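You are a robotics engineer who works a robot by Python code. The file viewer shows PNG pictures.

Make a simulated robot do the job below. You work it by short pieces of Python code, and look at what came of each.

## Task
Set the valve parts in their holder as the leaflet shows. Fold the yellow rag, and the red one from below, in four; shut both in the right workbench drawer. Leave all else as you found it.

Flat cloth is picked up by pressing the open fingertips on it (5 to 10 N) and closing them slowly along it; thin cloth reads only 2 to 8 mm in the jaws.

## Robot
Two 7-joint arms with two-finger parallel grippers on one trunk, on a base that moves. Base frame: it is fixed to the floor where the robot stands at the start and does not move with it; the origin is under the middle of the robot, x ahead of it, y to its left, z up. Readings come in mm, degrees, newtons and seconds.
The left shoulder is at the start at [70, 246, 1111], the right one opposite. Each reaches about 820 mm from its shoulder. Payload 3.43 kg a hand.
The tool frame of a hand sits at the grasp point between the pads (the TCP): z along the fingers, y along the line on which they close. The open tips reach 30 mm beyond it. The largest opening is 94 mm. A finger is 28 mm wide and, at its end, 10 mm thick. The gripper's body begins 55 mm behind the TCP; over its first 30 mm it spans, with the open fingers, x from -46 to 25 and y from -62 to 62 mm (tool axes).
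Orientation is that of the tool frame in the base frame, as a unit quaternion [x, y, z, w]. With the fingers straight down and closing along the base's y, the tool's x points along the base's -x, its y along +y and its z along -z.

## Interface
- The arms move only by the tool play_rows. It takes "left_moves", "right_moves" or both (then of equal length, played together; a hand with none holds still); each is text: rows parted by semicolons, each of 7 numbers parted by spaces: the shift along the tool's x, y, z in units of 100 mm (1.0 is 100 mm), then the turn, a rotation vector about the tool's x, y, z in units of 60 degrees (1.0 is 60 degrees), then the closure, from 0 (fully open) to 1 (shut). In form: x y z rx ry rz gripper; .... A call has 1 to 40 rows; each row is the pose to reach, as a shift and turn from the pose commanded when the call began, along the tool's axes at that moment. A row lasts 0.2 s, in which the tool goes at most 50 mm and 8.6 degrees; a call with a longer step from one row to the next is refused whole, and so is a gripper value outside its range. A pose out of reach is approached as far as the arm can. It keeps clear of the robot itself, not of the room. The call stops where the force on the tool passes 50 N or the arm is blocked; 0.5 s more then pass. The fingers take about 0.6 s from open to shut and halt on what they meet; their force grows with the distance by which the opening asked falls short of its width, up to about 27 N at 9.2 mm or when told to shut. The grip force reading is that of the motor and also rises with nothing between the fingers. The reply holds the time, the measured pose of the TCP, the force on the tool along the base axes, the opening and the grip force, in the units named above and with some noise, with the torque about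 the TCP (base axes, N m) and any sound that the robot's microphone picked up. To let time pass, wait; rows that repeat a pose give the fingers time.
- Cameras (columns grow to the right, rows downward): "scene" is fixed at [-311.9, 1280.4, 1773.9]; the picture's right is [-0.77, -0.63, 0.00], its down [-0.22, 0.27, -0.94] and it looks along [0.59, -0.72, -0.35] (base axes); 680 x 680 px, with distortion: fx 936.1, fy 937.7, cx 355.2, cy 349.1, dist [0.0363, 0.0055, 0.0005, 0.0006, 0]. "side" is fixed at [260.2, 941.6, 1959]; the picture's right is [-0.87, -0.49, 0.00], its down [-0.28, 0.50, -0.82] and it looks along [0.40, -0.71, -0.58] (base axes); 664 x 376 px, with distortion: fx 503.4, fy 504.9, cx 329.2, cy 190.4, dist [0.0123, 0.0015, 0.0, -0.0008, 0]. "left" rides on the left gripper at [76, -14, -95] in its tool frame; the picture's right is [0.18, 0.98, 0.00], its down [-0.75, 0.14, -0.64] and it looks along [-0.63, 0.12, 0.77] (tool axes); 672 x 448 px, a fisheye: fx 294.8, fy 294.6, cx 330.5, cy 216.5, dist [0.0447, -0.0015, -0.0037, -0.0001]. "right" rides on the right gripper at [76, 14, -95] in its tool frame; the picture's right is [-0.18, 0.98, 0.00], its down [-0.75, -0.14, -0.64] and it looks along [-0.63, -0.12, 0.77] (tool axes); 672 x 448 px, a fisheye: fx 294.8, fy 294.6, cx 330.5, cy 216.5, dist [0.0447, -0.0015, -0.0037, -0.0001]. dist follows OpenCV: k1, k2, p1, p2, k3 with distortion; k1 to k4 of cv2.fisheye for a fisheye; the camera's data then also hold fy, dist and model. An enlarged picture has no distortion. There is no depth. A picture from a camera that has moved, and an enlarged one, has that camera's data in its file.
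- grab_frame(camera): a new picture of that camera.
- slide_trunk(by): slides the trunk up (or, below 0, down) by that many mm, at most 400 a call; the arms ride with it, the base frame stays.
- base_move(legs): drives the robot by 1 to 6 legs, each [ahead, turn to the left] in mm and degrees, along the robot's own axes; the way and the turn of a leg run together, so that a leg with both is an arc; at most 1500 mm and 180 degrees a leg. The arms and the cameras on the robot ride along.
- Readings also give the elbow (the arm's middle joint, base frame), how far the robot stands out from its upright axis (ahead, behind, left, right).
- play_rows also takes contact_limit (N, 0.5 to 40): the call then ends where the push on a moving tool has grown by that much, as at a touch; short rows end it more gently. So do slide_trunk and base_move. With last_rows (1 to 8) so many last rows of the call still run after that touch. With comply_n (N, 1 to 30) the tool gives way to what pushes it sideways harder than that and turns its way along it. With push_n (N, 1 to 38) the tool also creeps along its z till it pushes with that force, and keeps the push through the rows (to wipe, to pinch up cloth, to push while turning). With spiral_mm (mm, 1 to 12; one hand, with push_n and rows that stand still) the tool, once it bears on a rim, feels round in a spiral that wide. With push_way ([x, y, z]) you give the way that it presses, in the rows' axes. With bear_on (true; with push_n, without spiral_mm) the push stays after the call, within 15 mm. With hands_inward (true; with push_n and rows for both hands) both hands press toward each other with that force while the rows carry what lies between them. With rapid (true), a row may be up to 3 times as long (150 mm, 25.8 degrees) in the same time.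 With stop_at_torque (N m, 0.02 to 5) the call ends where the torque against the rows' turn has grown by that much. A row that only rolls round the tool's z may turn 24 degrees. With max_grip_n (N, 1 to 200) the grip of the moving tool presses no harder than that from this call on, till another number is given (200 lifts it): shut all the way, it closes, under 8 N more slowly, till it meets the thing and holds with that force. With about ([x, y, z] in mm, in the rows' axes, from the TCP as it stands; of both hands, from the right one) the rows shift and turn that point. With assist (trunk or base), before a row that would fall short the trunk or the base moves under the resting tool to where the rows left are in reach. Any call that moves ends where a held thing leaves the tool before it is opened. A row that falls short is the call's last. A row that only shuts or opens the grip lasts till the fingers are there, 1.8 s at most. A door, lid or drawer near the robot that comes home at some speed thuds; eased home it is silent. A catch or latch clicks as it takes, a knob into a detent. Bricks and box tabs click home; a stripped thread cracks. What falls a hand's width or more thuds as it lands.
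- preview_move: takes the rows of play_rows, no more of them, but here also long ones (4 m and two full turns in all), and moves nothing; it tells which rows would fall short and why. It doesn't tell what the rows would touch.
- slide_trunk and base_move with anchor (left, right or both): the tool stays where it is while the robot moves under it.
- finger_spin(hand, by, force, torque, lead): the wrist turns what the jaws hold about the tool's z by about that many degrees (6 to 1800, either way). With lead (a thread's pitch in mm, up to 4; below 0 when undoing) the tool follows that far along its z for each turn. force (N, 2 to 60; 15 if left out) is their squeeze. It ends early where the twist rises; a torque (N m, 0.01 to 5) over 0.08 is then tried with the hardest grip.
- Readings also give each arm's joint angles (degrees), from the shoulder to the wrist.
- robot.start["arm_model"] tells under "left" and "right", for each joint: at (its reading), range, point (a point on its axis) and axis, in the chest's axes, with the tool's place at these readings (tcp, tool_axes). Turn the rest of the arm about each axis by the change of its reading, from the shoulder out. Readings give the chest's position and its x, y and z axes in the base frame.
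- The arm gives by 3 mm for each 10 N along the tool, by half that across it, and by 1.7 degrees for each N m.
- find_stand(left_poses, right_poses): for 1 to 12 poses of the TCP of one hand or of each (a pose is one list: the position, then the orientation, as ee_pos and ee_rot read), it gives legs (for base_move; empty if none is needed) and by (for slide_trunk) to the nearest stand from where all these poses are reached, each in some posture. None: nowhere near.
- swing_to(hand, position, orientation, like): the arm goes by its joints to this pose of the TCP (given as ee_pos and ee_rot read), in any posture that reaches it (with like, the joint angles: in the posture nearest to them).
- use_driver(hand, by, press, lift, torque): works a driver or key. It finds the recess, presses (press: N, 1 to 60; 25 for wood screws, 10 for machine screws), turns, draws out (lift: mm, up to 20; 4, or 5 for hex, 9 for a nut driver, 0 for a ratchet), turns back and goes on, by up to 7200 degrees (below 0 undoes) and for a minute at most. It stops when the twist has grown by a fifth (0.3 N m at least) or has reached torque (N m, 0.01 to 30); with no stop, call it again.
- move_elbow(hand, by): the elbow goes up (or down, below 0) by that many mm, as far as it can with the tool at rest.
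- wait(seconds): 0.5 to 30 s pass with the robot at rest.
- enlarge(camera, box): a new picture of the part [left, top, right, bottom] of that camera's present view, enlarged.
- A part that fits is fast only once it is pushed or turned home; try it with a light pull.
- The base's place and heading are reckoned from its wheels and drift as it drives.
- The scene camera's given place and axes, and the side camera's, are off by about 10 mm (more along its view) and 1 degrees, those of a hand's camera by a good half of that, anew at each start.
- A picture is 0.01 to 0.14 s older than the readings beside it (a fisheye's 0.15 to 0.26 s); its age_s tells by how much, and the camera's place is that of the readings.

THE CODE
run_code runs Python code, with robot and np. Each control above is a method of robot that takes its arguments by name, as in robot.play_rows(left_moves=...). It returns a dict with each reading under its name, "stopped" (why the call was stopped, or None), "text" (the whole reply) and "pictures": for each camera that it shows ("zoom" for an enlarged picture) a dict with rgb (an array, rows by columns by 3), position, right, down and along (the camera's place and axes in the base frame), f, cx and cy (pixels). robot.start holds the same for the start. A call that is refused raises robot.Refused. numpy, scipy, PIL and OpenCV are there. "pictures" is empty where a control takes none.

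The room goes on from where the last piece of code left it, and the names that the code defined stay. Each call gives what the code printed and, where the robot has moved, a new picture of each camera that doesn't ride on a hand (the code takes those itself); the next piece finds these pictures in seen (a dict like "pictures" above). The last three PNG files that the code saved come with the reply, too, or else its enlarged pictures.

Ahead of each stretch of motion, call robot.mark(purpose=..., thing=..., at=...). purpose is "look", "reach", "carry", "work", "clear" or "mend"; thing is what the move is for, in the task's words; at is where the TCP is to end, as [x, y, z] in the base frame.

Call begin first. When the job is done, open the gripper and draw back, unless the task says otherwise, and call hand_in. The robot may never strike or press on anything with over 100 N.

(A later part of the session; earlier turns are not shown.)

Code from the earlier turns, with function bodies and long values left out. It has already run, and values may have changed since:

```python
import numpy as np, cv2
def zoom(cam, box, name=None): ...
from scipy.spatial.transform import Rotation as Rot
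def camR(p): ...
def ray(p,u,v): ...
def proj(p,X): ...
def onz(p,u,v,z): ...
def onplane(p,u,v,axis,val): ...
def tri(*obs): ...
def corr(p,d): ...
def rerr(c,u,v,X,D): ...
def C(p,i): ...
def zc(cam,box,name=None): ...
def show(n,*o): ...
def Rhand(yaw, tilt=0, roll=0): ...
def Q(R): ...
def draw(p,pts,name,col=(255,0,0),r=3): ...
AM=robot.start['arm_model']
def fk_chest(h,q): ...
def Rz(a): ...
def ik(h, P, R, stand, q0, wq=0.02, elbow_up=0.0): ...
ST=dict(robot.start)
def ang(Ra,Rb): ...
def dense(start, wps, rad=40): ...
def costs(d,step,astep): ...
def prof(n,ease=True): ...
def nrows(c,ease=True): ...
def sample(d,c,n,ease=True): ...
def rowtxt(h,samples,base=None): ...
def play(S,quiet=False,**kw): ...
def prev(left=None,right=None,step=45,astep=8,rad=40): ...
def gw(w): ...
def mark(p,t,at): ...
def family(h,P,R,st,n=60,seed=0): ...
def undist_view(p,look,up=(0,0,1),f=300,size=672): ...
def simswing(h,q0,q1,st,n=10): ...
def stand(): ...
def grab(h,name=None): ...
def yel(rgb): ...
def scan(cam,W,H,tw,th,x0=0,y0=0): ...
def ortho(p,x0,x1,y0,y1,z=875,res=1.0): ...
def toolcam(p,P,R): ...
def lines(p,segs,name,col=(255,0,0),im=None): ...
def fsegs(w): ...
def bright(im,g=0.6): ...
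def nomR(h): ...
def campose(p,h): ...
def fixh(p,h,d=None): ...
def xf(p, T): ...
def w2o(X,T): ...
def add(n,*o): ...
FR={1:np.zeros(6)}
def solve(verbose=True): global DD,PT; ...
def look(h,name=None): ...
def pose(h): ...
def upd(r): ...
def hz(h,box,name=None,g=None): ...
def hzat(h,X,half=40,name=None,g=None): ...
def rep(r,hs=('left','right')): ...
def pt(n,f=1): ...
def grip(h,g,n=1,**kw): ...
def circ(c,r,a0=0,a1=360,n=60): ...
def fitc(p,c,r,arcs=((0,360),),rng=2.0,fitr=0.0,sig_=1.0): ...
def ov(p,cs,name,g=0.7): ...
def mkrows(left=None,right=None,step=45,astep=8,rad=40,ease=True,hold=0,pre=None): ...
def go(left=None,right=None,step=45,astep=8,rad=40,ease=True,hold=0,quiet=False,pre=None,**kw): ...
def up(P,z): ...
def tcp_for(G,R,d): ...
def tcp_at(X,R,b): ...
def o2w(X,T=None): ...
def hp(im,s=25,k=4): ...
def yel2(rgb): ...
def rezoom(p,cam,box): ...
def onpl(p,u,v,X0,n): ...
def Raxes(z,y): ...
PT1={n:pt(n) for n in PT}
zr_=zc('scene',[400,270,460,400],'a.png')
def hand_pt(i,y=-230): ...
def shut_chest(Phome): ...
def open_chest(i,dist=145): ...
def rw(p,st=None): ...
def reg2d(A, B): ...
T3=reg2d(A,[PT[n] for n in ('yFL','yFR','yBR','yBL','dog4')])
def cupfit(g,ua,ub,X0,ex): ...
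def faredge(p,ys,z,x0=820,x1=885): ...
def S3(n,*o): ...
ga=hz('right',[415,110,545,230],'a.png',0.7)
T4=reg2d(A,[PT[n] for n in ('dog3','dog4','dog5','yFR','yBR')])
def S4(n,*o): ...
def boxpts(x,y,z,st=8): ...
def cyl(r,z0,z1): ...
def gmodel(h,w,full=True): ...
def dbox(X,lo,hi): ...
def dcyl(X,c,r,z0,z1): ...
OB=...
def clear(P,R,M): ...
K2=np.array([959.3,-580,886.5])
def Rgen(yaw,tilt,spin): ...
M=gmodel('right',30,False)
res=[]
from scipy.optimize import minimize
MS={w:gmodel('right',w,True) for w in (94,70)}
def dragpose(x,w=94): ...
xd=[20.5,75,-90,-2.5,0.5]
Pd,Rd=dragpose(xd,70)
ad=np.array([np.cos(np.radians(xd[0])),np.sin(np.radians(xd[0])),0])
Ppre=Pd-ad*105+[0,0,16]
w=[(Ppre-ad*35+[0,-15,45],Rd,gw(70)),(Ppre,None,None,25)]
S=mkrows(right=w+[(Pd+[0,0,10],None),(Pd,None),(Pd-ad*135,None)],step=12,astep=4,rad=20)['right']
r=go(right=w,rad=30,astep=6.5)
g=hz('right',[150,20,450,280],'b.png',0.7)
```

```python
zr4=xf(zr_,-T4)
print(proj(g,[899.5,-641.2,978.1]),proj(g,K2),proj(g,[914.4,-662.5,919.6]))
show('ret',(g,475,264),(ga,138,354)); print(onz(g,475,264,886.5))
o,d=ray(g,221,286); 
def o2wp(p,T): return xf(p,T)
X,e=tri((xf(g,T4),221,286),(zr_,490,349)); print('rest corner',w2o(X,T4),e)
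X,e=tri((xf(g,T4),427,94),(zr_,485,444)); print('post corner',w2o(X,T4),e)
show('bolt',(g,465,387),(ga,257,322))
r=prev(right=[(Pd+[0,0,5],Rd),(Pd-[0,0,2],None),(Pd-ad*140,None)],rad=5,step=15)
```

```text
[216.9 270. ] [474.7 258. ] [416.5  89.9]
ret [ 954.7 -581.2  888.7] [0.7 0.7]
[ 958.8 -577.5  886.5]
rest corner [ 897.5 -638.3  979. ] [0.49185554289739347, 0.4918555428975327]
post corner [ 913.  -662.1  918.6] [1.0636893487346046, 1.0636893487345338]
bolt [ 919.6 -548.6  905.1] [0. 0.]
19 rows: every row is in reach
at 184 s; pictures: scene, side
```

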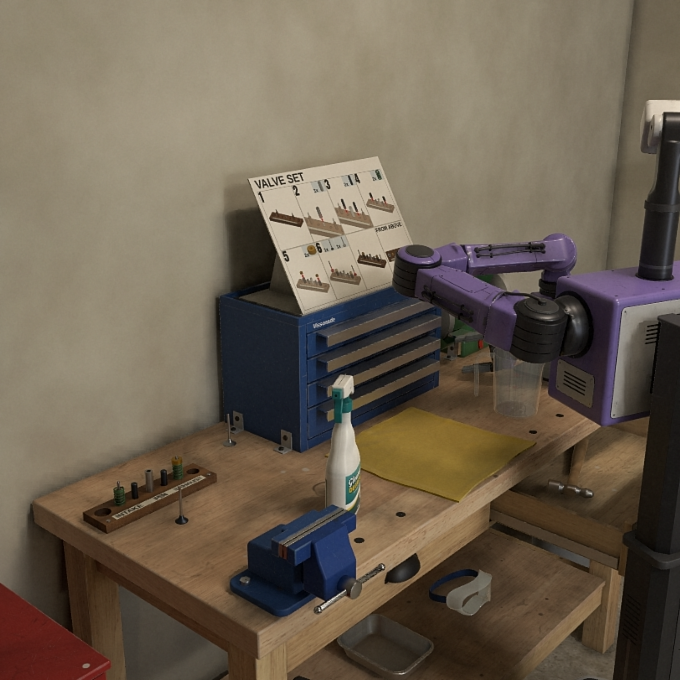

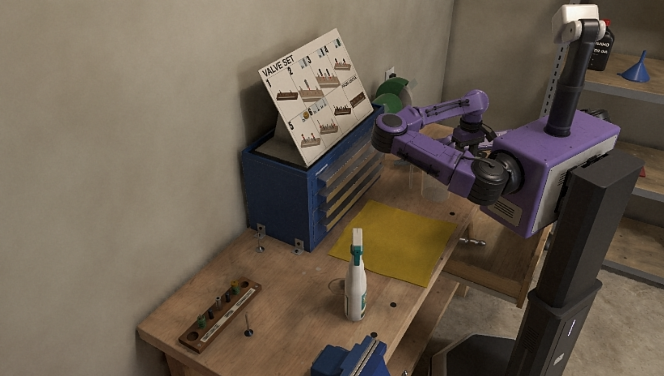

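```python
Pd=Pd+[0,1,0]
r=go(right=[(Pd-ad*55+[0,0,6],Rd,None,12),(Pd+[0,0,5],None,None,8)],rad=10,ease=False,contact_limit=5)
g=hzat('right',K2,55,'b.png',0.6)
P,R=pose('right'); print(clear(P,R,MS[70])[:2])
```

```text
t 188.8 stopped: None
  right [941.33, -583.77, 942.51] z [0.906, 0.337, -0.257] w 70.4 gf 0.1 F [0.6, 0.0, -0.3] M [0.0, -0.04, 0.02] elb [461.0, -740.0, 1084.0] q [  62.    6.   98.   52. -157.   -2.  -48.]
  | right joints allow a turn about the tool's z of: [300.0, -130.0]
  chest [270.7, -374.6, 1218.8]
(np.float64(6.435128949955159), 'rest')
at 189 s; pictures: scene, side, b.png
```

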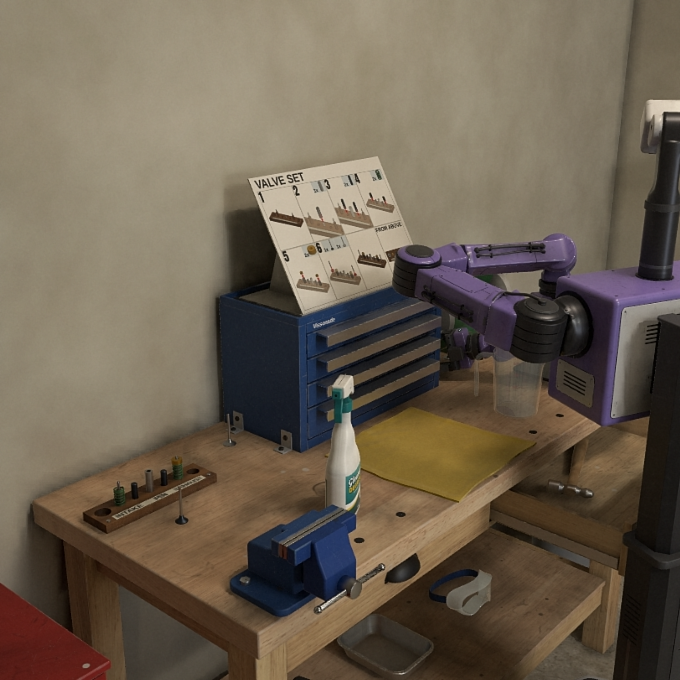

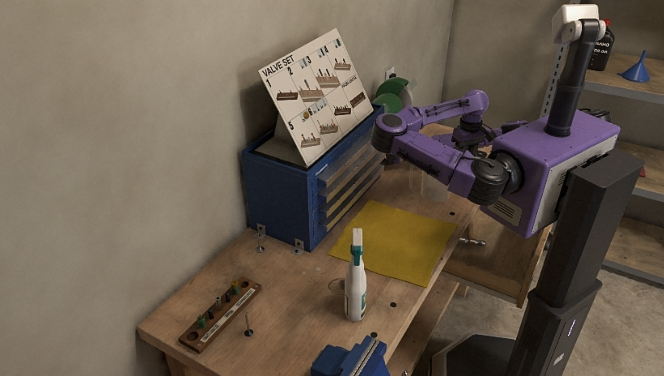

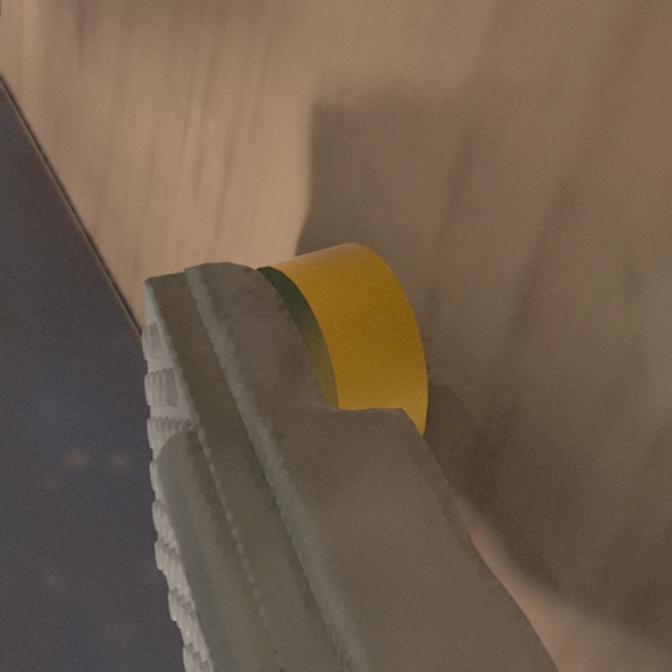

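```python
mark('work','valve part: second retainer (slide it out of the gap)',Pd-ad*140)
r=go(right=[(P+ad*2+[0,0,-9],Rd,None,2.5)],ease=False,contact_limit=3)
P,R=pose('right'); Pc_=P.copy()
r=go(right=[(P+[0,0,-1.0],R,None,2),(P-ad*25+[0,0,-1.0],None,None,6)],rad=0,ease=False)
g=hzat('right',K2-ad*25,55,'b.png',0.6); print(proj(g,K2-ad*25))
```

```text
t 190.0 stopped: stopped in row 3 (right hand): the force on the tool changed by as much as was asked; the commanded pose now lies on the row's line, as far along as the tool got
  right [942.13, -583.8, 939.64] z [0.906, 0.337, -0.256] w 70.2 gf 0.0 F [0.5, 0.4, 1.5] M [0.04, 0.04, 0.03] elb [462.0, -737.0, 1083.0] q [  62.    6.   98.   51. -157.   -1.  -48.]
  | right joints allow a turn about the tool's z of: [300.0, -130.0]
  | stopped in row 3 (right hand): the force on the tool changed by as much as was asked; the commanded pose now lies on the row's line, as far along as the tool got
  chest [270.6, -374.6, 1218.8]
t 191.5 stopped: None
  right [918.47, -591.89, 939.44] z [0.907, 0.337, -0.254] w 69.8 gf 0.1 F [1.6, 0.0, 3.3] M [0.06, -0.04, 0.0] elb [438.0, -760.0, 1066.0] q [  57.   12.  103.   61. -154.   -5.  -54.]
  | right joints allow a turn about the tool's z of: [290.0, -130.0]
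  chest [270.5, -374.6, 1218.1]
[306.  365.7]
at 191 s; pictures: scene, side, b.png
```

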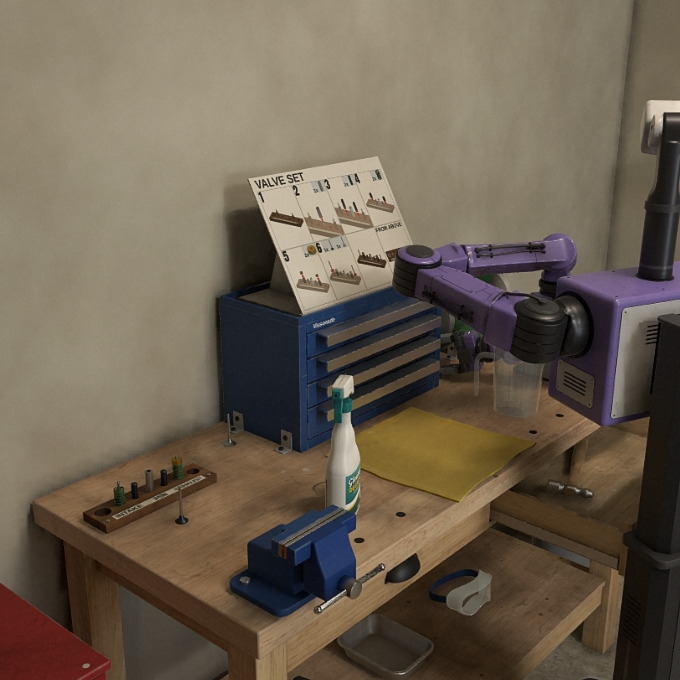

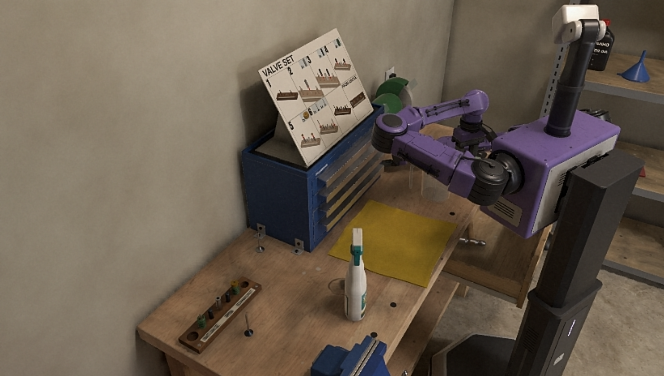

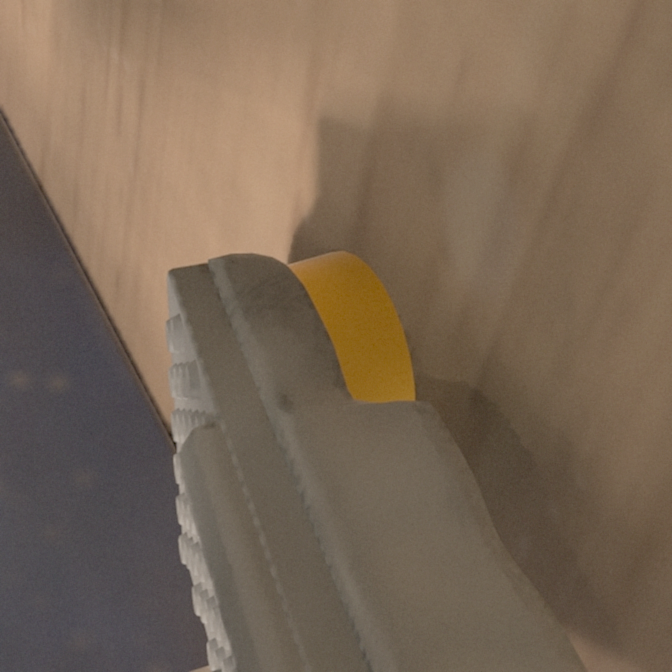

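```python
P,R=pose('right'); Pe=P-ad*118+[0,-14,-0.5]
r=go(right=[(P-ad*50+[0,0,-0.5],R,None,10),(Pe,None,None,10)],rad=30)
g=hzat('right',K2-ad*143+[0,-14,0],55,'b.png',0.6)
K3=np.array([957,-579.5,886.5])+(pose('right')[0]-Pc_)*[1,1,0]; print(K3)
ML=gmodel('left',34,True); st=stand()
for yaw in (-120,-100,-70,-45,-20,0,15,30):
    for tilt in (0,15):
        R=Rhand(yaw,tilt); Pg_=K3+[0,0,-7]-R[:,2]*30; q,e,pts=ik('left',Pg_,R,st,ST['left_joint angles'],wq=0.03); print(yaw,tilt,round(clear(Pg_,R,ML)[0]),clear(Pg_,R,ML)[1],np.round(q),round(e,1),pts[3])
```

```text
t 194.8 stopped: None
  right [808.55, -648.48, 938.94] z [0.905, 0.337, -0.258] w 70.4 gf 0.0 F [0.3, 0.5, 1.0] M [-0.02, 0.15, -0.04] elb [326.0, -829.0, 1034.0] q [  40.   34.  116.   92. -148.  -13.  -65.]
  | right joints allow a turn about the tool's z of: [280.0, -120.0]
  chest [270.7, -374.8, 1219.6]
[ 823.4 -644.2  886.5]
-120 0 6 shield [ 78.  -6.  88.  35. -67. -96. -24.] 0.2 [ 666.8 -353.5 1161.1]
-120 15 -9 chest [ 74.   5.  96.  46. -66. -88. -31.] 0.1 [ 692.  -304.1 1143.3]
-100 0 6 shield [ 79.  -6.  87.  35. -66. -95.  -4.] 0.2 [ 666.9 -353.7 1162.3]
-100 15 1 chest [ 75.  10.  93.  55. -71. -81.  -7.] 0.1 [ 701.5 -284.1 1146. ]
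-70 0 -1 rest [ 79.  -6.  85.  35. -65. -95.  25.] 0.2 [ 667.2 -354.  1164.3]
-70 15 2 jugh [ 78.  12.  86.  63. -78. -76.  30.] 0.1 [ 707.7 -276.1 1159.2]
-45 0 2 rest [ 80.  -6.  84.  35. -63. -94.  50.] 0.1 [ 667.4 -354.3 1166.1]
-45 15 -15 jug [ 81.  10.  81.  65. -82. -77.  61.] 0.0 [ 706.1 -286.8 1170.7]
-20 0 6 shield [ 80.  -6.  82.  35. -62. -93.  75.] 0.1 [ 667.5 -354.7 1168.1]
-20 15 0 jug [ 83.   5.  77.  61. -81. -81.  90.] 0.0 [ 698.  -308.4 1178.7]
0 0 6 shield [ 81.  -6.  80.  35. -61. -93.  95.] 0.1 [ 667.6 -355.1 1169.8]
0 15 42 jug [ 84.  -0.  75.  55. -77. -86. 110.] 0.0 [ 686.3 -330.9 1182.2]
15 0 6 shield [ 81.  -6.  79.  35. -60. -92. 109.] 0.1 [ 667.7 -355.4 1171.2]
15 15 35 rest [ 84.  -5.  73.  48. -72. -89. 124.] 0.1 [ 674.  -349.6 1182.3]
30 0 2 rest [ 82.  -6.  78.  35. -58. -92. 124.] 0.1 [ 667.7 -355.7 1172.6]
30 15 22 rest [ 84. -10.  71.  39. -67. -93. 136.] 0.1 [ 657.4 -370.  1179. ]
at 195 s; pictures: scene, side, b.png
```

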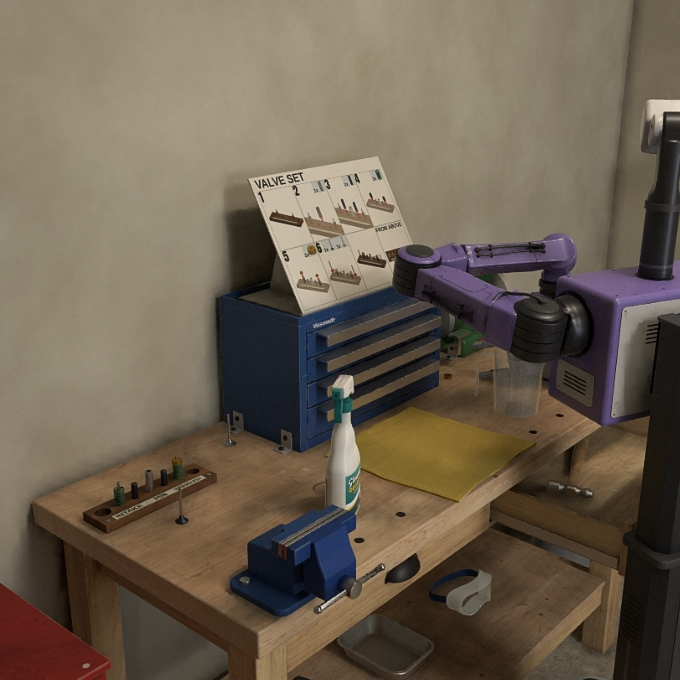

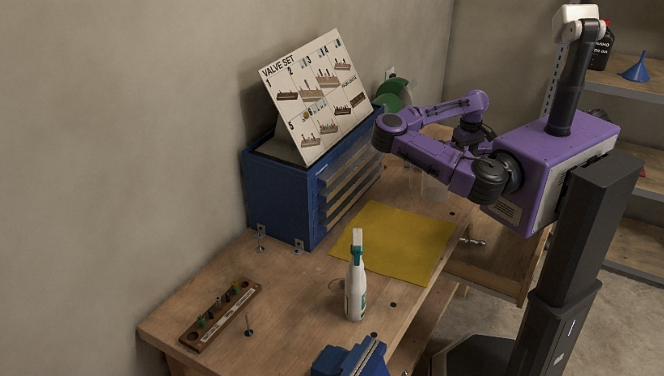

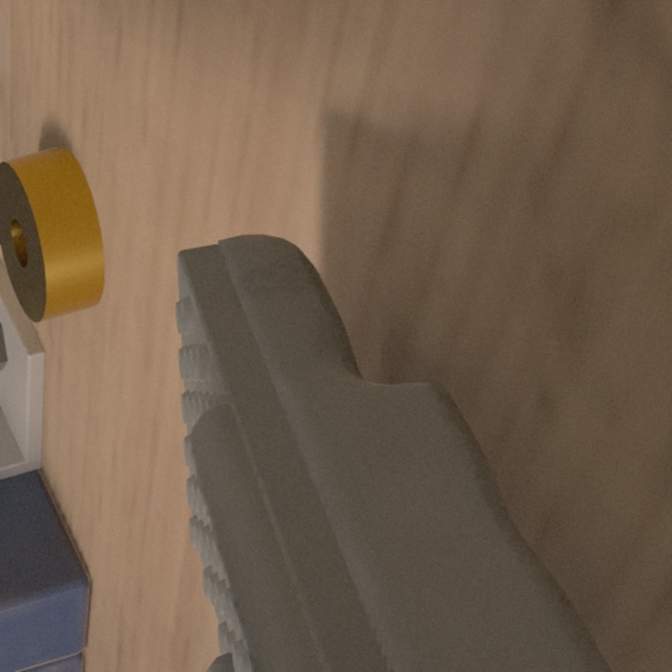

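```python
K3=onz(g,19,243,886.5); s=zc('scene',[425,350,475,400],'a.png'); print(K3, w2o(onz(s,300,340,886.5),T4))
res=[]
for yaw in range(-30,60,5):
    for tilt in range(0,45,5):
        R=Rhand(yaw,tilt); Pg_=K3+[0,0,-7+14*np.sin(np.radians(tilt))]-R[:,2]*30; d,k,_=clear(Pg_,R,ML); res.append((round(d,1),k,yaw,tilt))
print(sorted(res,reverse=True)[:12])
```

```text
[ 900.1 -595.6  886.5] [ 899.8 -596.4  886.5]
[(np.float64(5.3), 'rest', 10, 40), (np.float64(3.2), 'rest', 15, 40), (np.float64(3.2), 'rest', 10, 35), (np.float64(1.4), 'chest', 5, 35), (np.float64(-0.0), 'jug', 5, 40), (np.float64(-0.7), 'rest', 20, 40), (np.float64(-1.5), 'rest', 25, 35), (np.float64(-1.5), 'rest', 20, 35), (np.float64(-1.5), 'rest', 15, 35), (np.float64(-1.6), 'post', 30, 35), (np.float64(-1.7), 'chest', 10, 30), (np.float64(-2.2), 'rest', 25, 30)]
at 195 s; pictures: a.png
```

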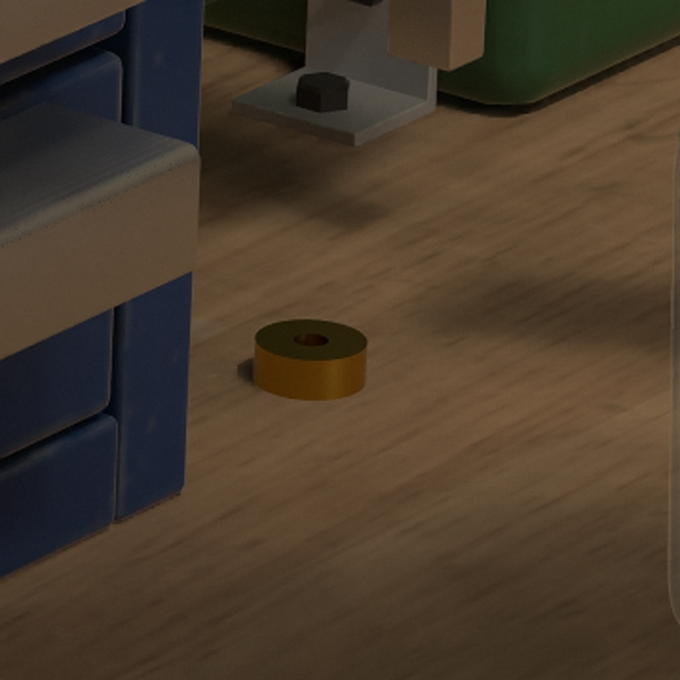

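```python
K3=np.array([899.8,-596.4,886.5]); P,R=pose('right')
Pd2=np.array([942.1,-583.8,939.6])+(K3-[957,-579.5,886.5])+ad*4
mark('mend','valve part: second retainer (slid out from under the fingertip)',Pd2)
r=go(right=[(Pd2-ad*40+[0,0,7],Rd,None,20),(Pd2+[0,0,6],None,None,15)],rad=10)
r=go(right=[(Pd2+[0,0,-4],Rd,None,3)],ease=False,contact_limit=3)
P,R=pose('right'); Pc_=P.copy(); Pe=np.array([803,-643,P[2]-2.8])
r=go(right=[(P+[0,0,-2.3],R,None,2.5),(Pe,None,None,10)],rad=0,ease=False)
K4=K3+(pose('right')[0]-Pc_)*[1,1,0]; g=hzat('right',K4,55,'b.png',0.6); print(K4)
```

```text
t 197.0 stopped: None
  right [888.18, -599.48, 945.34] z [0.904, 0.339, -0.26] w 70.4 gf 0.0 F [-0.5, 0.4, 1.0] M [-0.06, 0.13, -0.07] elb [406.0, -778.0, 1045.0] q [  50.   18.  111.   72. -146.  -12.  -66.]
  | right joints allow a turn about the tool's z of: [290.0, -130.0]
  chest [270.7, -374.7, 1219.6]
t 198.7 stopped: stopped in row 4 (right hand): the force on the tool changed by as much as was asked; the commanded pose now lies on the row's line, as far along as the tool got
  right [888.31, -599.03, 939.21] z [0.906, 0.338, -0.257] w 70.2 gf 0.0 F [0.0, -0.6, 0.5] M [0.06, -0.1, 0.05] elb [406.0, -775.0, 1042.0] q [  49.   17.  111.   71. -147.  -11.  -66.]
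  | right joints allow a turn about the tool's z of: [290.0, -130.0]
  | stopped in row 4 (right hand): the force on the tool changed by as much as was asked; the commanded pose now lies on the row's line, as far along as the tool got
  chest [270.6, -374.6, 1219.6]
t 201.4 stopped: None
  right [803.96, -642.27, 938.87] z [0.908, 0.339, -0.248] w 69.4 gf 0.1 F [2.3, 1.0, 4.5] M [0.17, -0.24, 0.0] elb [321.0, -823.0, 1026.0] q [  37.   34.  119.   93. -147.  -13.  -68.]
  | right joints allow a turn about the tool's z of: [280.0, -120.0]
  chest [270.2, -374.4, 1220.2]
[ 815.4 -639.6  886.5]
at 201 s; pictures: scene, side, b.png
```

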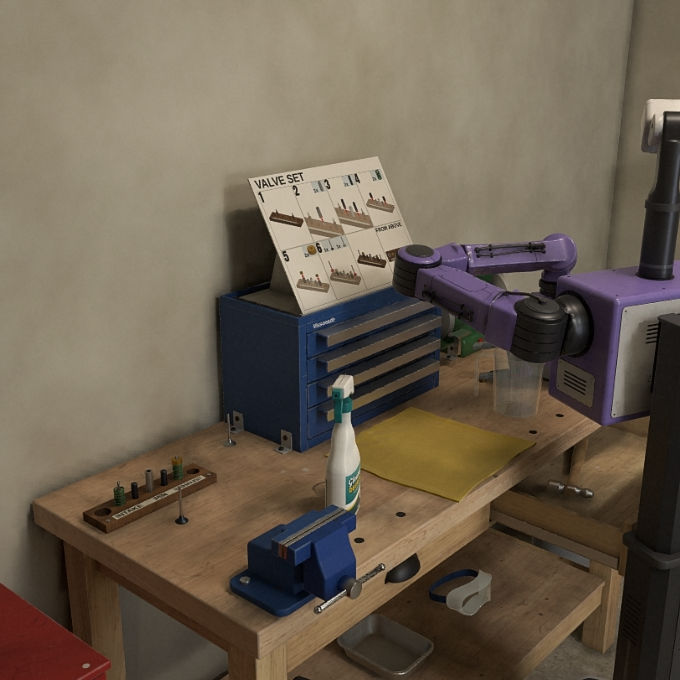

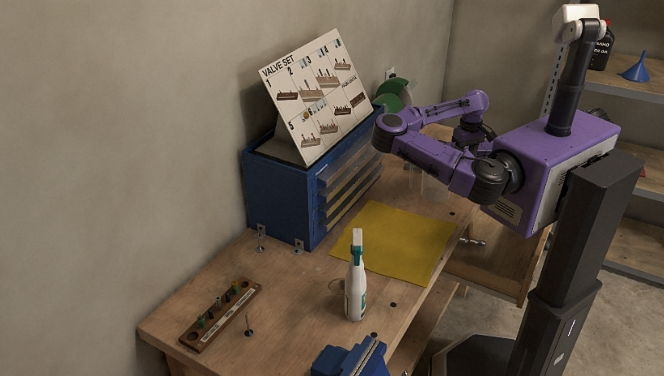

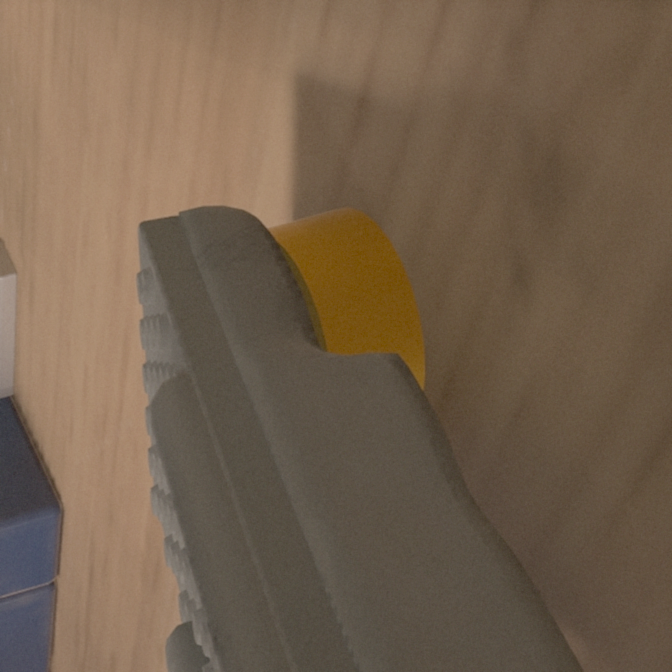

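```python
K4=np.array([817,-639,886.5]); P,R=pose('right'); PL,RL=pose('left'); st=stand()
RG=Rhand(2,5); Pgl=K4+[0,0,-7+14*np.sin(np.radians(5))]-RG[:,2]*30; print(clear(Pgl,RG,ML))
Pend=rw([370,-330,1070]); print(Pend)
wr=[(P+[0,-3,25],Rd,None,15),(P+[-90,-90,110],None),(Pend,Rhand(st[2]+10,10),gw(45))]
wl=[(up(PL,1095),None,None,3),([720,-590,1085],Rhand(-15,5),gw(34)),(Pgl+[0,0,90],RG),(Pgl+[0,0,35],None,None,25)]
S=mkrows(right=wr,left=wl[1:],rad=50)
MR=gmodel('right',70,True)
for (Pr,Rr,_),(Pl,Rl,_) in zip(S['right'],S['left']):
    Xr=np.vstack(MR)[::7]@Rr.T+Pr; Xl=np.vstack(ML)[::7]@Rl.T+Pl
    print(round(clear(Pr,Rr,MR)[0]),clear(Pr,Rr,MR)[1],'|',round(clear(Pl,Rl,ML)[0]),clear(Pl,Rl,ML)[1],'| hands',round(np.sqrt(((Xr[:,None]-Xl[None])**2).sum(2).min())))
r=robot.preview_move(**{h+'_moves':rowtxt(h,S[h]) for h in S}); print(r['text'])
```

```text
(np.float64(30.663473281264032), 'shield', {'chest': np.float64(47.78745329731038), 'handles': np.float64(85.69704460239848), 'rest': np.float64(38.564445228046324), 'post': np.float64(47.19818381366059), 'guard': np.float64(63.668368649486865), 'shield': np.float64(30.663473281264032), 'gbody': np.float64(72.44390440232846), 'jug': np.float64(45.88256652968341), 'jugh': np.float64(63.366695645116145), 'scale': np.float64(59.78077034694064), 'bracket': np.float64(74.39070977244182), 'bench': np.float64(84.91783616757414)})
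[ 463.8 -830.8 1070. ]
20 bench | 34 jug | hands 138
31 bench | 33 jug | hands 122
36 scale | 33 jug | hands 108
40 scale | 33 jug | hands 104
53 scale | 32 jug | hands 98
73 scale | 32 jug | hands 80
91 scale | 32 jug | hands 82
94 scale | 32 jug | hands 86
96 scale | 30 jug | hands 90
98 scale | 27 jug | hands 90
98 scale | 21 jug | hands 98
100 scale | 18 jug | hands 113
101 scale | 27 jug | hands 121
103 scale | 38 jug | hands 120
105 scale | 49 jug | hands 127
108 scale | 59 chest | hands 138
111 scale | 54 chest | hands 153
114 scale | 49 shield | hands 166
120 scale | 44 shield | hands 178
127 scale | 42 shield | hands 191
136 scale | 40 shield | hands 203
143 scale | 42 shield | hands 215
149 scale | 38 shield | hands 229
155 scale | 34 shield | hands 241
157 scale | 32 shield | hands 247
every row is in reach
at 201 s; pictures: scene, side
```

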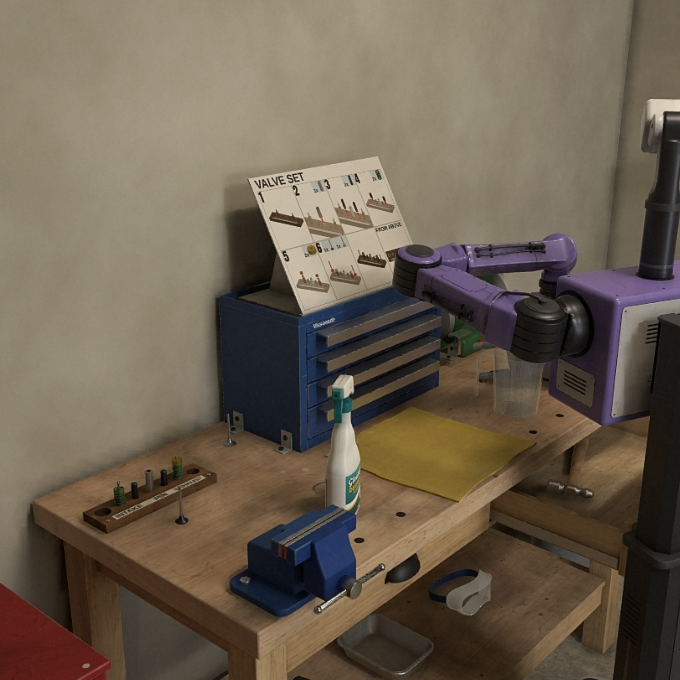

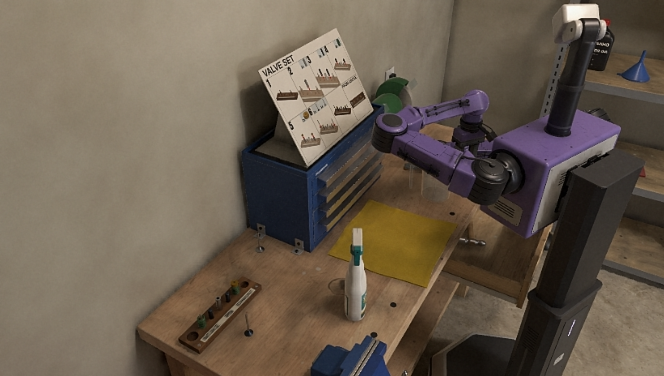

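```python
mark('reach','valve parts: second yellow retainer',Pgl+[0,0,35])
r=play(S)
pL=look('left','L.png')
z1=hzat('left',K4,45,'z1.png',0.8)
print(proj(pL,K4))
```

```text
t 207.0 stopped: None
  left [815.3, -639.76, 945.53] z [0.087, 0.001, -0.996] w 34.5 gf 0.1 F [3.2, -2.7, 2.4] M [0.42, 0.5, 0.1] elb [690.0, -326.0, 1190.0] q [ 85.   1.  82.  52. -65. -95. 107.]
  right [465.5, -831.99, 1071.91] z [0.156, -0.049, -0.987] w 46.4 gf 0.0 F [7.1, -4.9, -1.6] M [0.6, 0.83, -0.09] elb [109.0, -892.0, 1236.0] q [  61.   96.  126.  137.  -55. -104.   65.]
  | left joints allow a turn about the tool's z of: [280.0, -70.0]
  | right joints allow a turn about the tool's z of: [110.0, -230.0]
  chest [270.8, -374.9, 1218.4]
[327.7 152.9]
at 207 s; pictures: scene, side, L.png, z1.png
```

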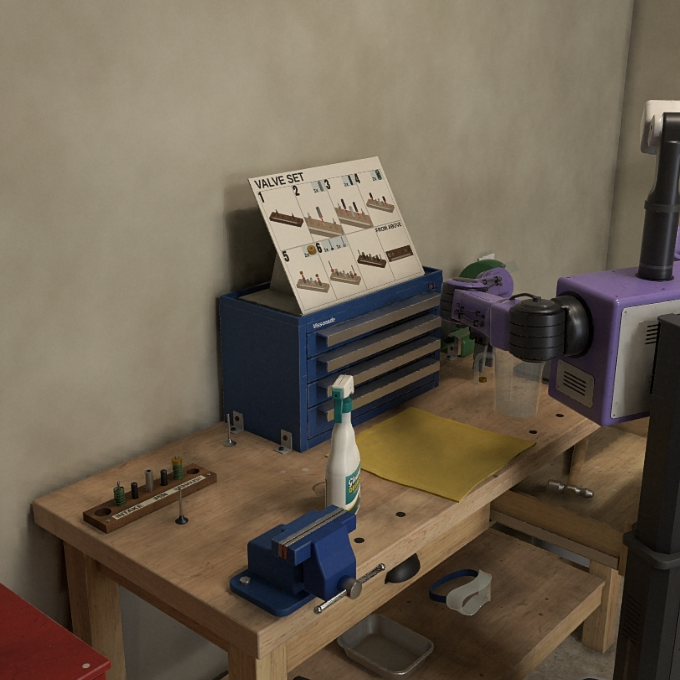

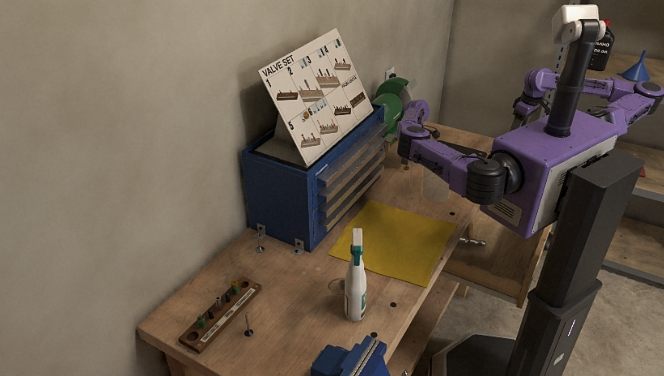

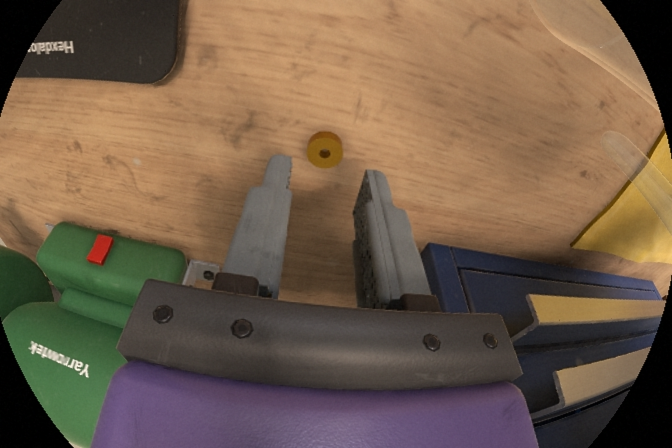

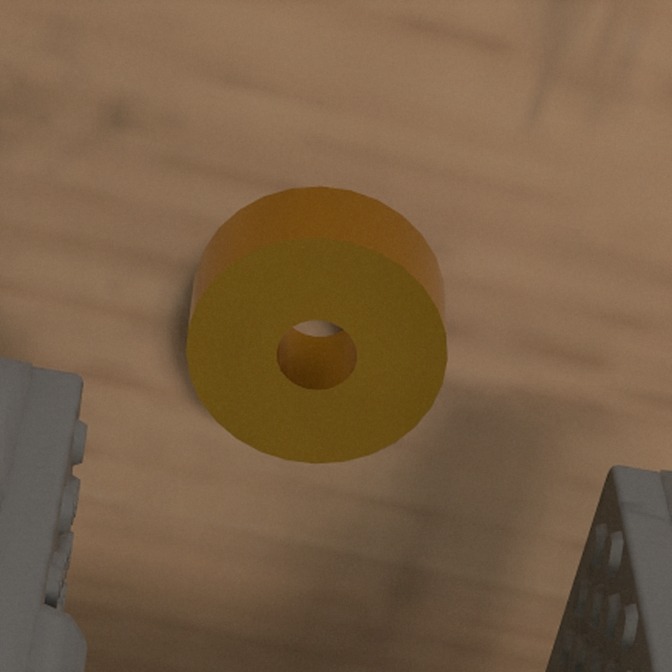

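```python
c0=onz(z1,317,354,886.5); print(c0)
c1,r1=fitc(z1,c0,10.3,rng=1.2,fitr=0.6); print(c1,r1)
c2,r2=fitc(z1,c0,3.15,rng=1.2,fitr=0.4); print(c2,r2)
cb=onz(z1,319,186,878.3); print('bottom near edge',cb)
ov(z1,[(c1,r1),(c2,r2),([c1[0],c1[1],878.3],r1)],'ov.png')
P,R=pose('left'); print(P,R, RG, Pgl-K4)
```

```text
[ 817.9 -640.4  886.5]
[ 818.  -640.5  886.5] 10.5
[ 818.  -640.5  886.5] 3.25
bottom near edge [ 807.8 -642.7  878.3]
[ 815.3 -639.8  945.5] [[-1.  -0.   0.1]
 [-0.   1.   0. ]
 [-0.1 -0.  -1. ]] [[-1.  -0.   0.1]
 [-0.   1.   0. ]
 [-0.1  0.  -1. ]] [-2.6 -0.1 24.1]
at 207 s; pictures: ov.png
```

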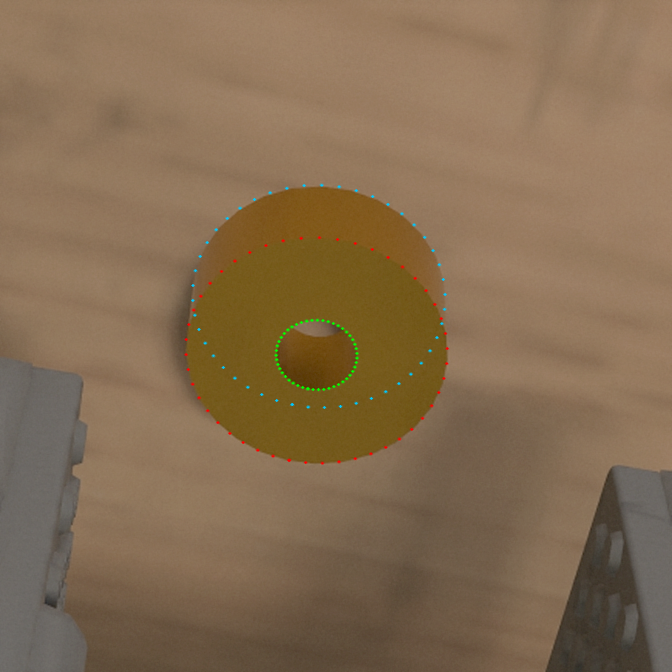

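```python
K5=c1.copy(); Pg=K5+(Pgl-K4)
mark('reach','valve parts: second yellow retainer',Pg)
r=go(left=[(Pg,RG,gw(34))],step=14,contact_limit=5)
z2=hzat('left',K5,55,'z2.png',0.8)
```

```text
t 208.9 stopped: None
  left [815.17, -640.25, 911.05] z [0.085, 0.002, -0.996] w 34.5 gf 0.0 F [0.3, -0.5, 1.6] M [0.08, 0.03, -0.01] elb [683.0, -332.0, 1170.0] q [ 81.  -0.  82.  48. -69. -92. 105.]
  | left joints allow a turn about the tool's z of: [280.0, -70.0]
  chest [270.6, -374.9, 1220.0]
at 209 s; pictures: scene, side, z2.png
```

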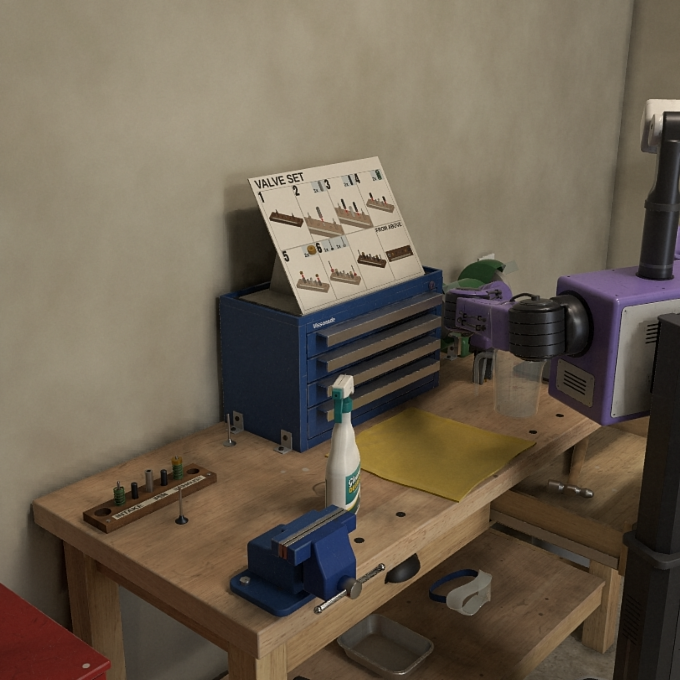

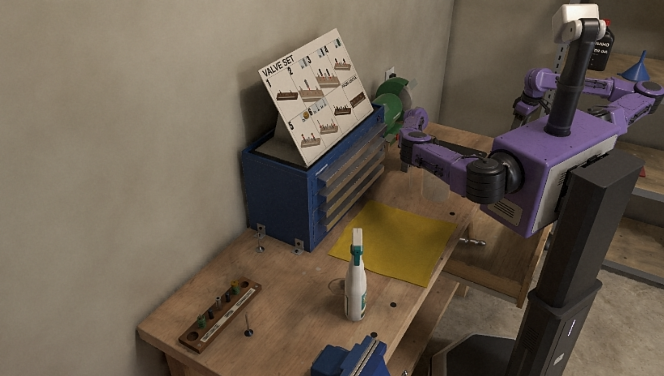

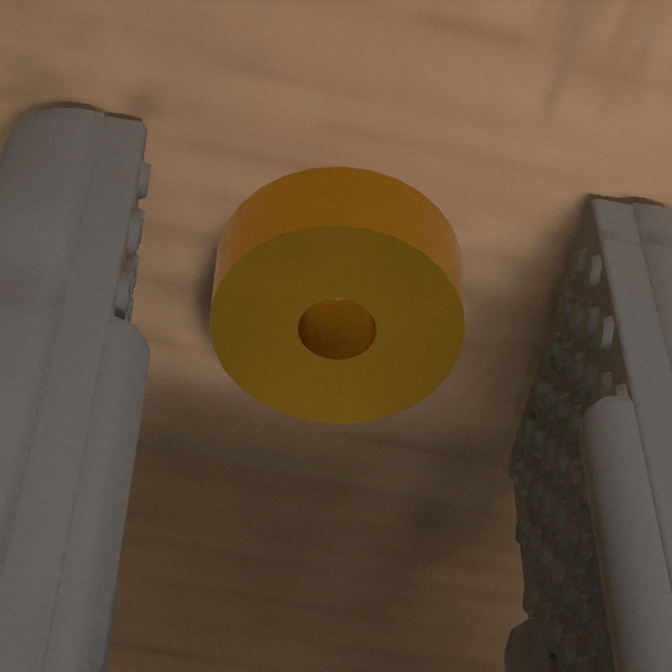

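```python
c3,r3=fitc(z2,onz(z2,337,328,886.5),10.4,rng=1.0,fitr=0.6); print(c3,r3)
r=grip('left',1.0)
z3=hzat('left',K5,55,'z3.png',0.8)
c4,r4=fitc(z3,c3,10.4,arcs=((120,240),(-60,60)),rng=1.5); c5,r5=fitc(z3,c3,3.2,rng=1.5); print(c4,c5)
P,R=pose('left'); DT=R.T@(c5-P); DAX=R.T@np.array([0,0,1.]); print(DT,DAX)
```

```text
[ 816.7 -640.9  886.5] 10.35
t 209.4 stopped: None
  left [815.12, -640.26, 911.02] z [0.085, 0.003, -0.996] w 19.6 gf 27.0 F [0.2, 0.0, 0.5] M [0.03, 0.03, -0.01] elb [683.0, -333.0, 1170.0] q [ 81.  -1.  82.  48. -69. -92. 105.]
  | left joints allow a turn about the tool's z of: [280.0, -70.0]
  chest [270.6, -374.8, 1219.9]
[ 817.8 -640.   886.5] [ 817.9 -640.1  886.5]
[-0.6  0.1 24.7] [-0.1  0.  -1. ]
at 209 s; pictures: scene, side, z3.png
```

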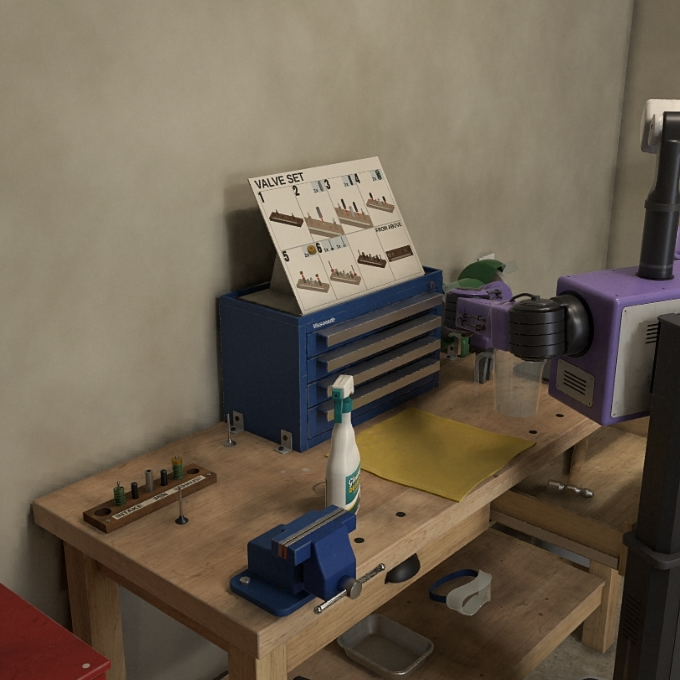

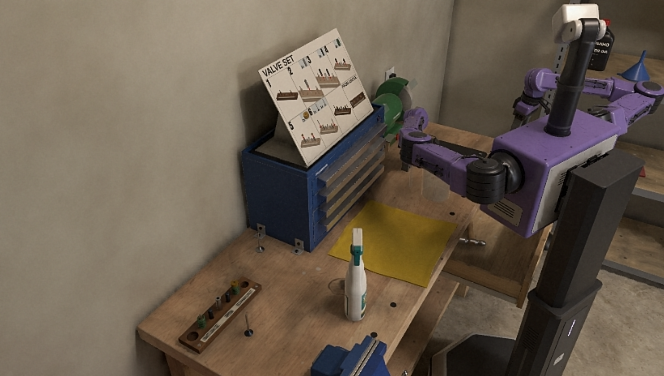

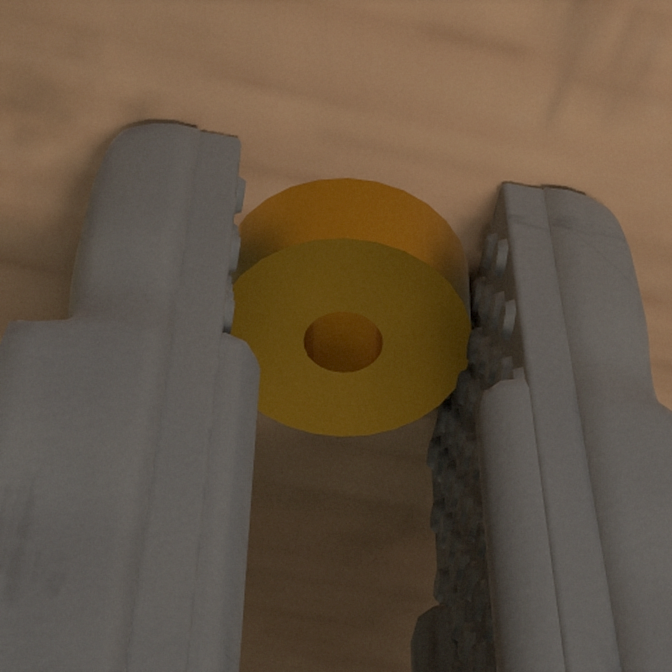

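```python
print(r['text'])
print(list(OB), T4, FR[1], T3)
print({k:np.round(v,1).tolist() for k,v in PT.items()})
print({k:np.round(v,1).tolist() for k,v in PT1.items()})
for h in ('left',):
    print(np.round(AM[h]['point']), AM[h]['range'], AM[h]['tcp'])
```

```text
t: 209.4
left_ee_pos: [816.1, -639.4, 911.5]
left_ee_rot: [-0.018, 0.999, 0.0, 0.042]
left_wrist_force: [0.2, 0.0, 0.5]
left_mean force: [0.32, -0.56, 1.29]
left_moment: [0.03, 0.03, -0.01]
left_width: 19.6
left_grip_force: 27.0
left_joint angles: [80.9, -0.6, 82.3, 47.7, -69.1, -92.0, 104.8]
left_elbow: [683.0, -333.0, 1170.0]
right_ee_pos: [466.4, -831.6, 1071.9]
right_ee_rot: [0.131, 0.988, -0.015, 0.081]
right_wrist_force: [6.9, -4.9, -1.2]
right_mean force: [6.84, -4.99, -1.12]
right_moment: [0.61, 0.82, -0.09]
right_width: 46.4
right_grip_force: 0.1
right_joint angles: [61.2, 95.5, 126.2, 136.9, -55.9, -103.2, 64.5]
right_elbow: [109.0, -892.0, 1237.0]
left joints allow a turn about the tool's z of: [280.0, -70.0]
trunk travel left (down, up): [-800.0, 40.0]
robot x, y, heading: [273.1, -377.4, -25.4]
stands out: [650.0, 270.0, 310.0, 610.0]
chest position: [270.6, -374.8, 1219.9]
chest axes: [[0.9042, -0.4271, -0.0001], [0.4271, 0.9042, 0.0001], [0.0, -0.0001, 1.0]]
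['chest', 'handles', 'rest', 'post', 'guard', 'shield', 'gbody', 'jug', 'jugh', 'scale', 'bracket'] [ 16.1 -15.9   0.    0.    0.   -1.1] [ 5.6  5.2 -0.   0.1 -0.  -0.2] [  4.8 -12.5   0.    0.    0.   -0.5]
{'spring1 top': [1121.7, 371.1, 913.8], 'spring2 top': [895.8, 376.1, 911.8], 'ret': [1056.0, 214.6, 886.6], 'pinL tip': [992.5, 344.3, 943.9], 'pinR tip': [988.6, 207.8, 943.8], 'mid tip': [990.4, 276.3, 914.6], 'holeL': [993.6, 382.7, 896.6], 'holeR': [987.0, 170.6, 896.4], 'tube top': [799.1, 259.8, 920.3], 'rodA top': [844.0, 304.0, 919.9], 'rodB top': [799.2, 212.3, 920.0], 'valveD top': [881.7, 293.5, 950.0], 'valveS top': [1045.8, 14.5, 951.4], 'valveS base': [1046.6, 14.2, 882.0], 'screwL': [960.2, 395.5, 897.3], 'screwR': [952.8, 159.1, 897.3], 'yFL': [524.2, -86.8, 883.0], 'yFR': [536.4, -412.6, 882.4], 'yBL': [847.9, -72.5, 881.9], 'yBR': [858.9, -398.3, 881.1], 'dog3': [571.0, -461.6, 878.9], 'dog4': [567.5, -580.7, 879.7], 'dog5': [564.4, -702.6, 878.4], 'dog1': [585.4, 18.4, 878.3], 'dog0': [589.3, 138.4, 878.6], 'bFLt': [543.1, 440.1, 878.5], 'bFLb': [543.8, 439.8, 832.9], 'bFRt': [498.8, -1061.2, 878.6], 'leafTL': [1070.4, -92.7, 1435.8], 'leafTR': [1058.4, -514.9, 1434.6], 'rodholeL': [991.7, 310.3, 895.9], 'rodholeR': [989.5, 242.1, 896.0], 'lab1': [953.2, 383.0, 896.2], 'lab2': [968.6, 382.0, 896.3], 'lab3': [946.4, 172.4, 896.6], 'lab4': [962.3, 171.0, 895.8], 'hc1': [950.9, 407.4, 896.3], 'hc3': [942.9, 148.1, 896.3], 'hc4': [1014.4, 145.7, 896.2], 'dog6': [558.8, -819.9, 880.1], 'dog7': [556.4, -943.2, 878.9], 'knot1': [600.8, -188.8, 230.0]}
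{'spring1 top': [1115.7, 366.3, 913.5], 'spring2 top': [889.9, 370.8, 911.4], 'ret': [1050.5, 209.6, 886.5], 'pinL tip': [986.7, 339.3, 943.5], 'pinR tip': [983.1, 202.8, 943.7], 'mid tip': [984.7, 271.3, 914.4], 'holeL': [987.6, 377.6, 896.3], 'holeR': [981.7, 165.5, 896.3], 'tube top': [793.5, 254.2, 920.1], 'rodA top': [838.3, 298.6, 919.7], 'rodB top': [793.7, 206.7, 919.9], 'valveD top': [876.0, 288.2, 949.8], 'valveS top': [1041.0, 9.4, 951.4], 'valveS base': [1041.7, 9.0, 882.0], 'screwL': [954.2, 390.3, 896.9], 'screwR': [947.4, 153.9, 897.2], 'yFL': [519.9, -93.8, 882.9], 'yFR': [532.7, -419.5, 882.9], 'yBL': [843.4, -78.3, 882.0], 'yBR': [855.4, -404.6, 881.4], 'dog3': [567.0, -467.5, 879.9], 'dog4': [563.8, -586.9, 880.9], 'dog5': [561.4, -709.9, 879.3], 'dog1': [580.6, 12.1, 878.4], 'dog0': [583.9, 132.5, 878.8], 'bFLt': [537.0, 434.0, 878.2], 'bFLb': [537.7, 433.6, 832.6], 'bFRt': [496.3, -1070.6, 880.1], 'leafTL': [1066.0, -97.0, 1436.0], 'leafTR': [1055.6, -520.3, 1435.3], 'rodholeL': [985.9, 305.1, 895.7], 'rodholeR': [984.0, 237.0, 895.8], 'lab1': [947.3, 377.8, 895.8], 'lab2': [962.7, 376.8, 895.9], 'lab3': [941.0, 167.1, 896.5], 'lab4': [956.9, 165.9, 895.7], 'hc1': [944.9, 402.1, 895.9], 'hc3': [937.6, 142.9, 896.2], 'hc4': [1009.1, 140.6, 896.2]}
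[[ 70. 177.   0.]
 [ 70. 246.   0.]
 [151. 256.  30.]
 [347. 253.  88.]
 [390. 156.  54.]
 [421. -49. -40.]
 [421. -49. -95.]] [[-66.0, 170.0], [-23.0, 147.0], [-147.0, 147.0], [2.0, 144.0], [-164.0, 164.0], [-164.0, 164.0], [-172.0, 172.0]] [421.1, -48.8, -229.7]
at 209 s; pictures: none, as the robot has not moved
```

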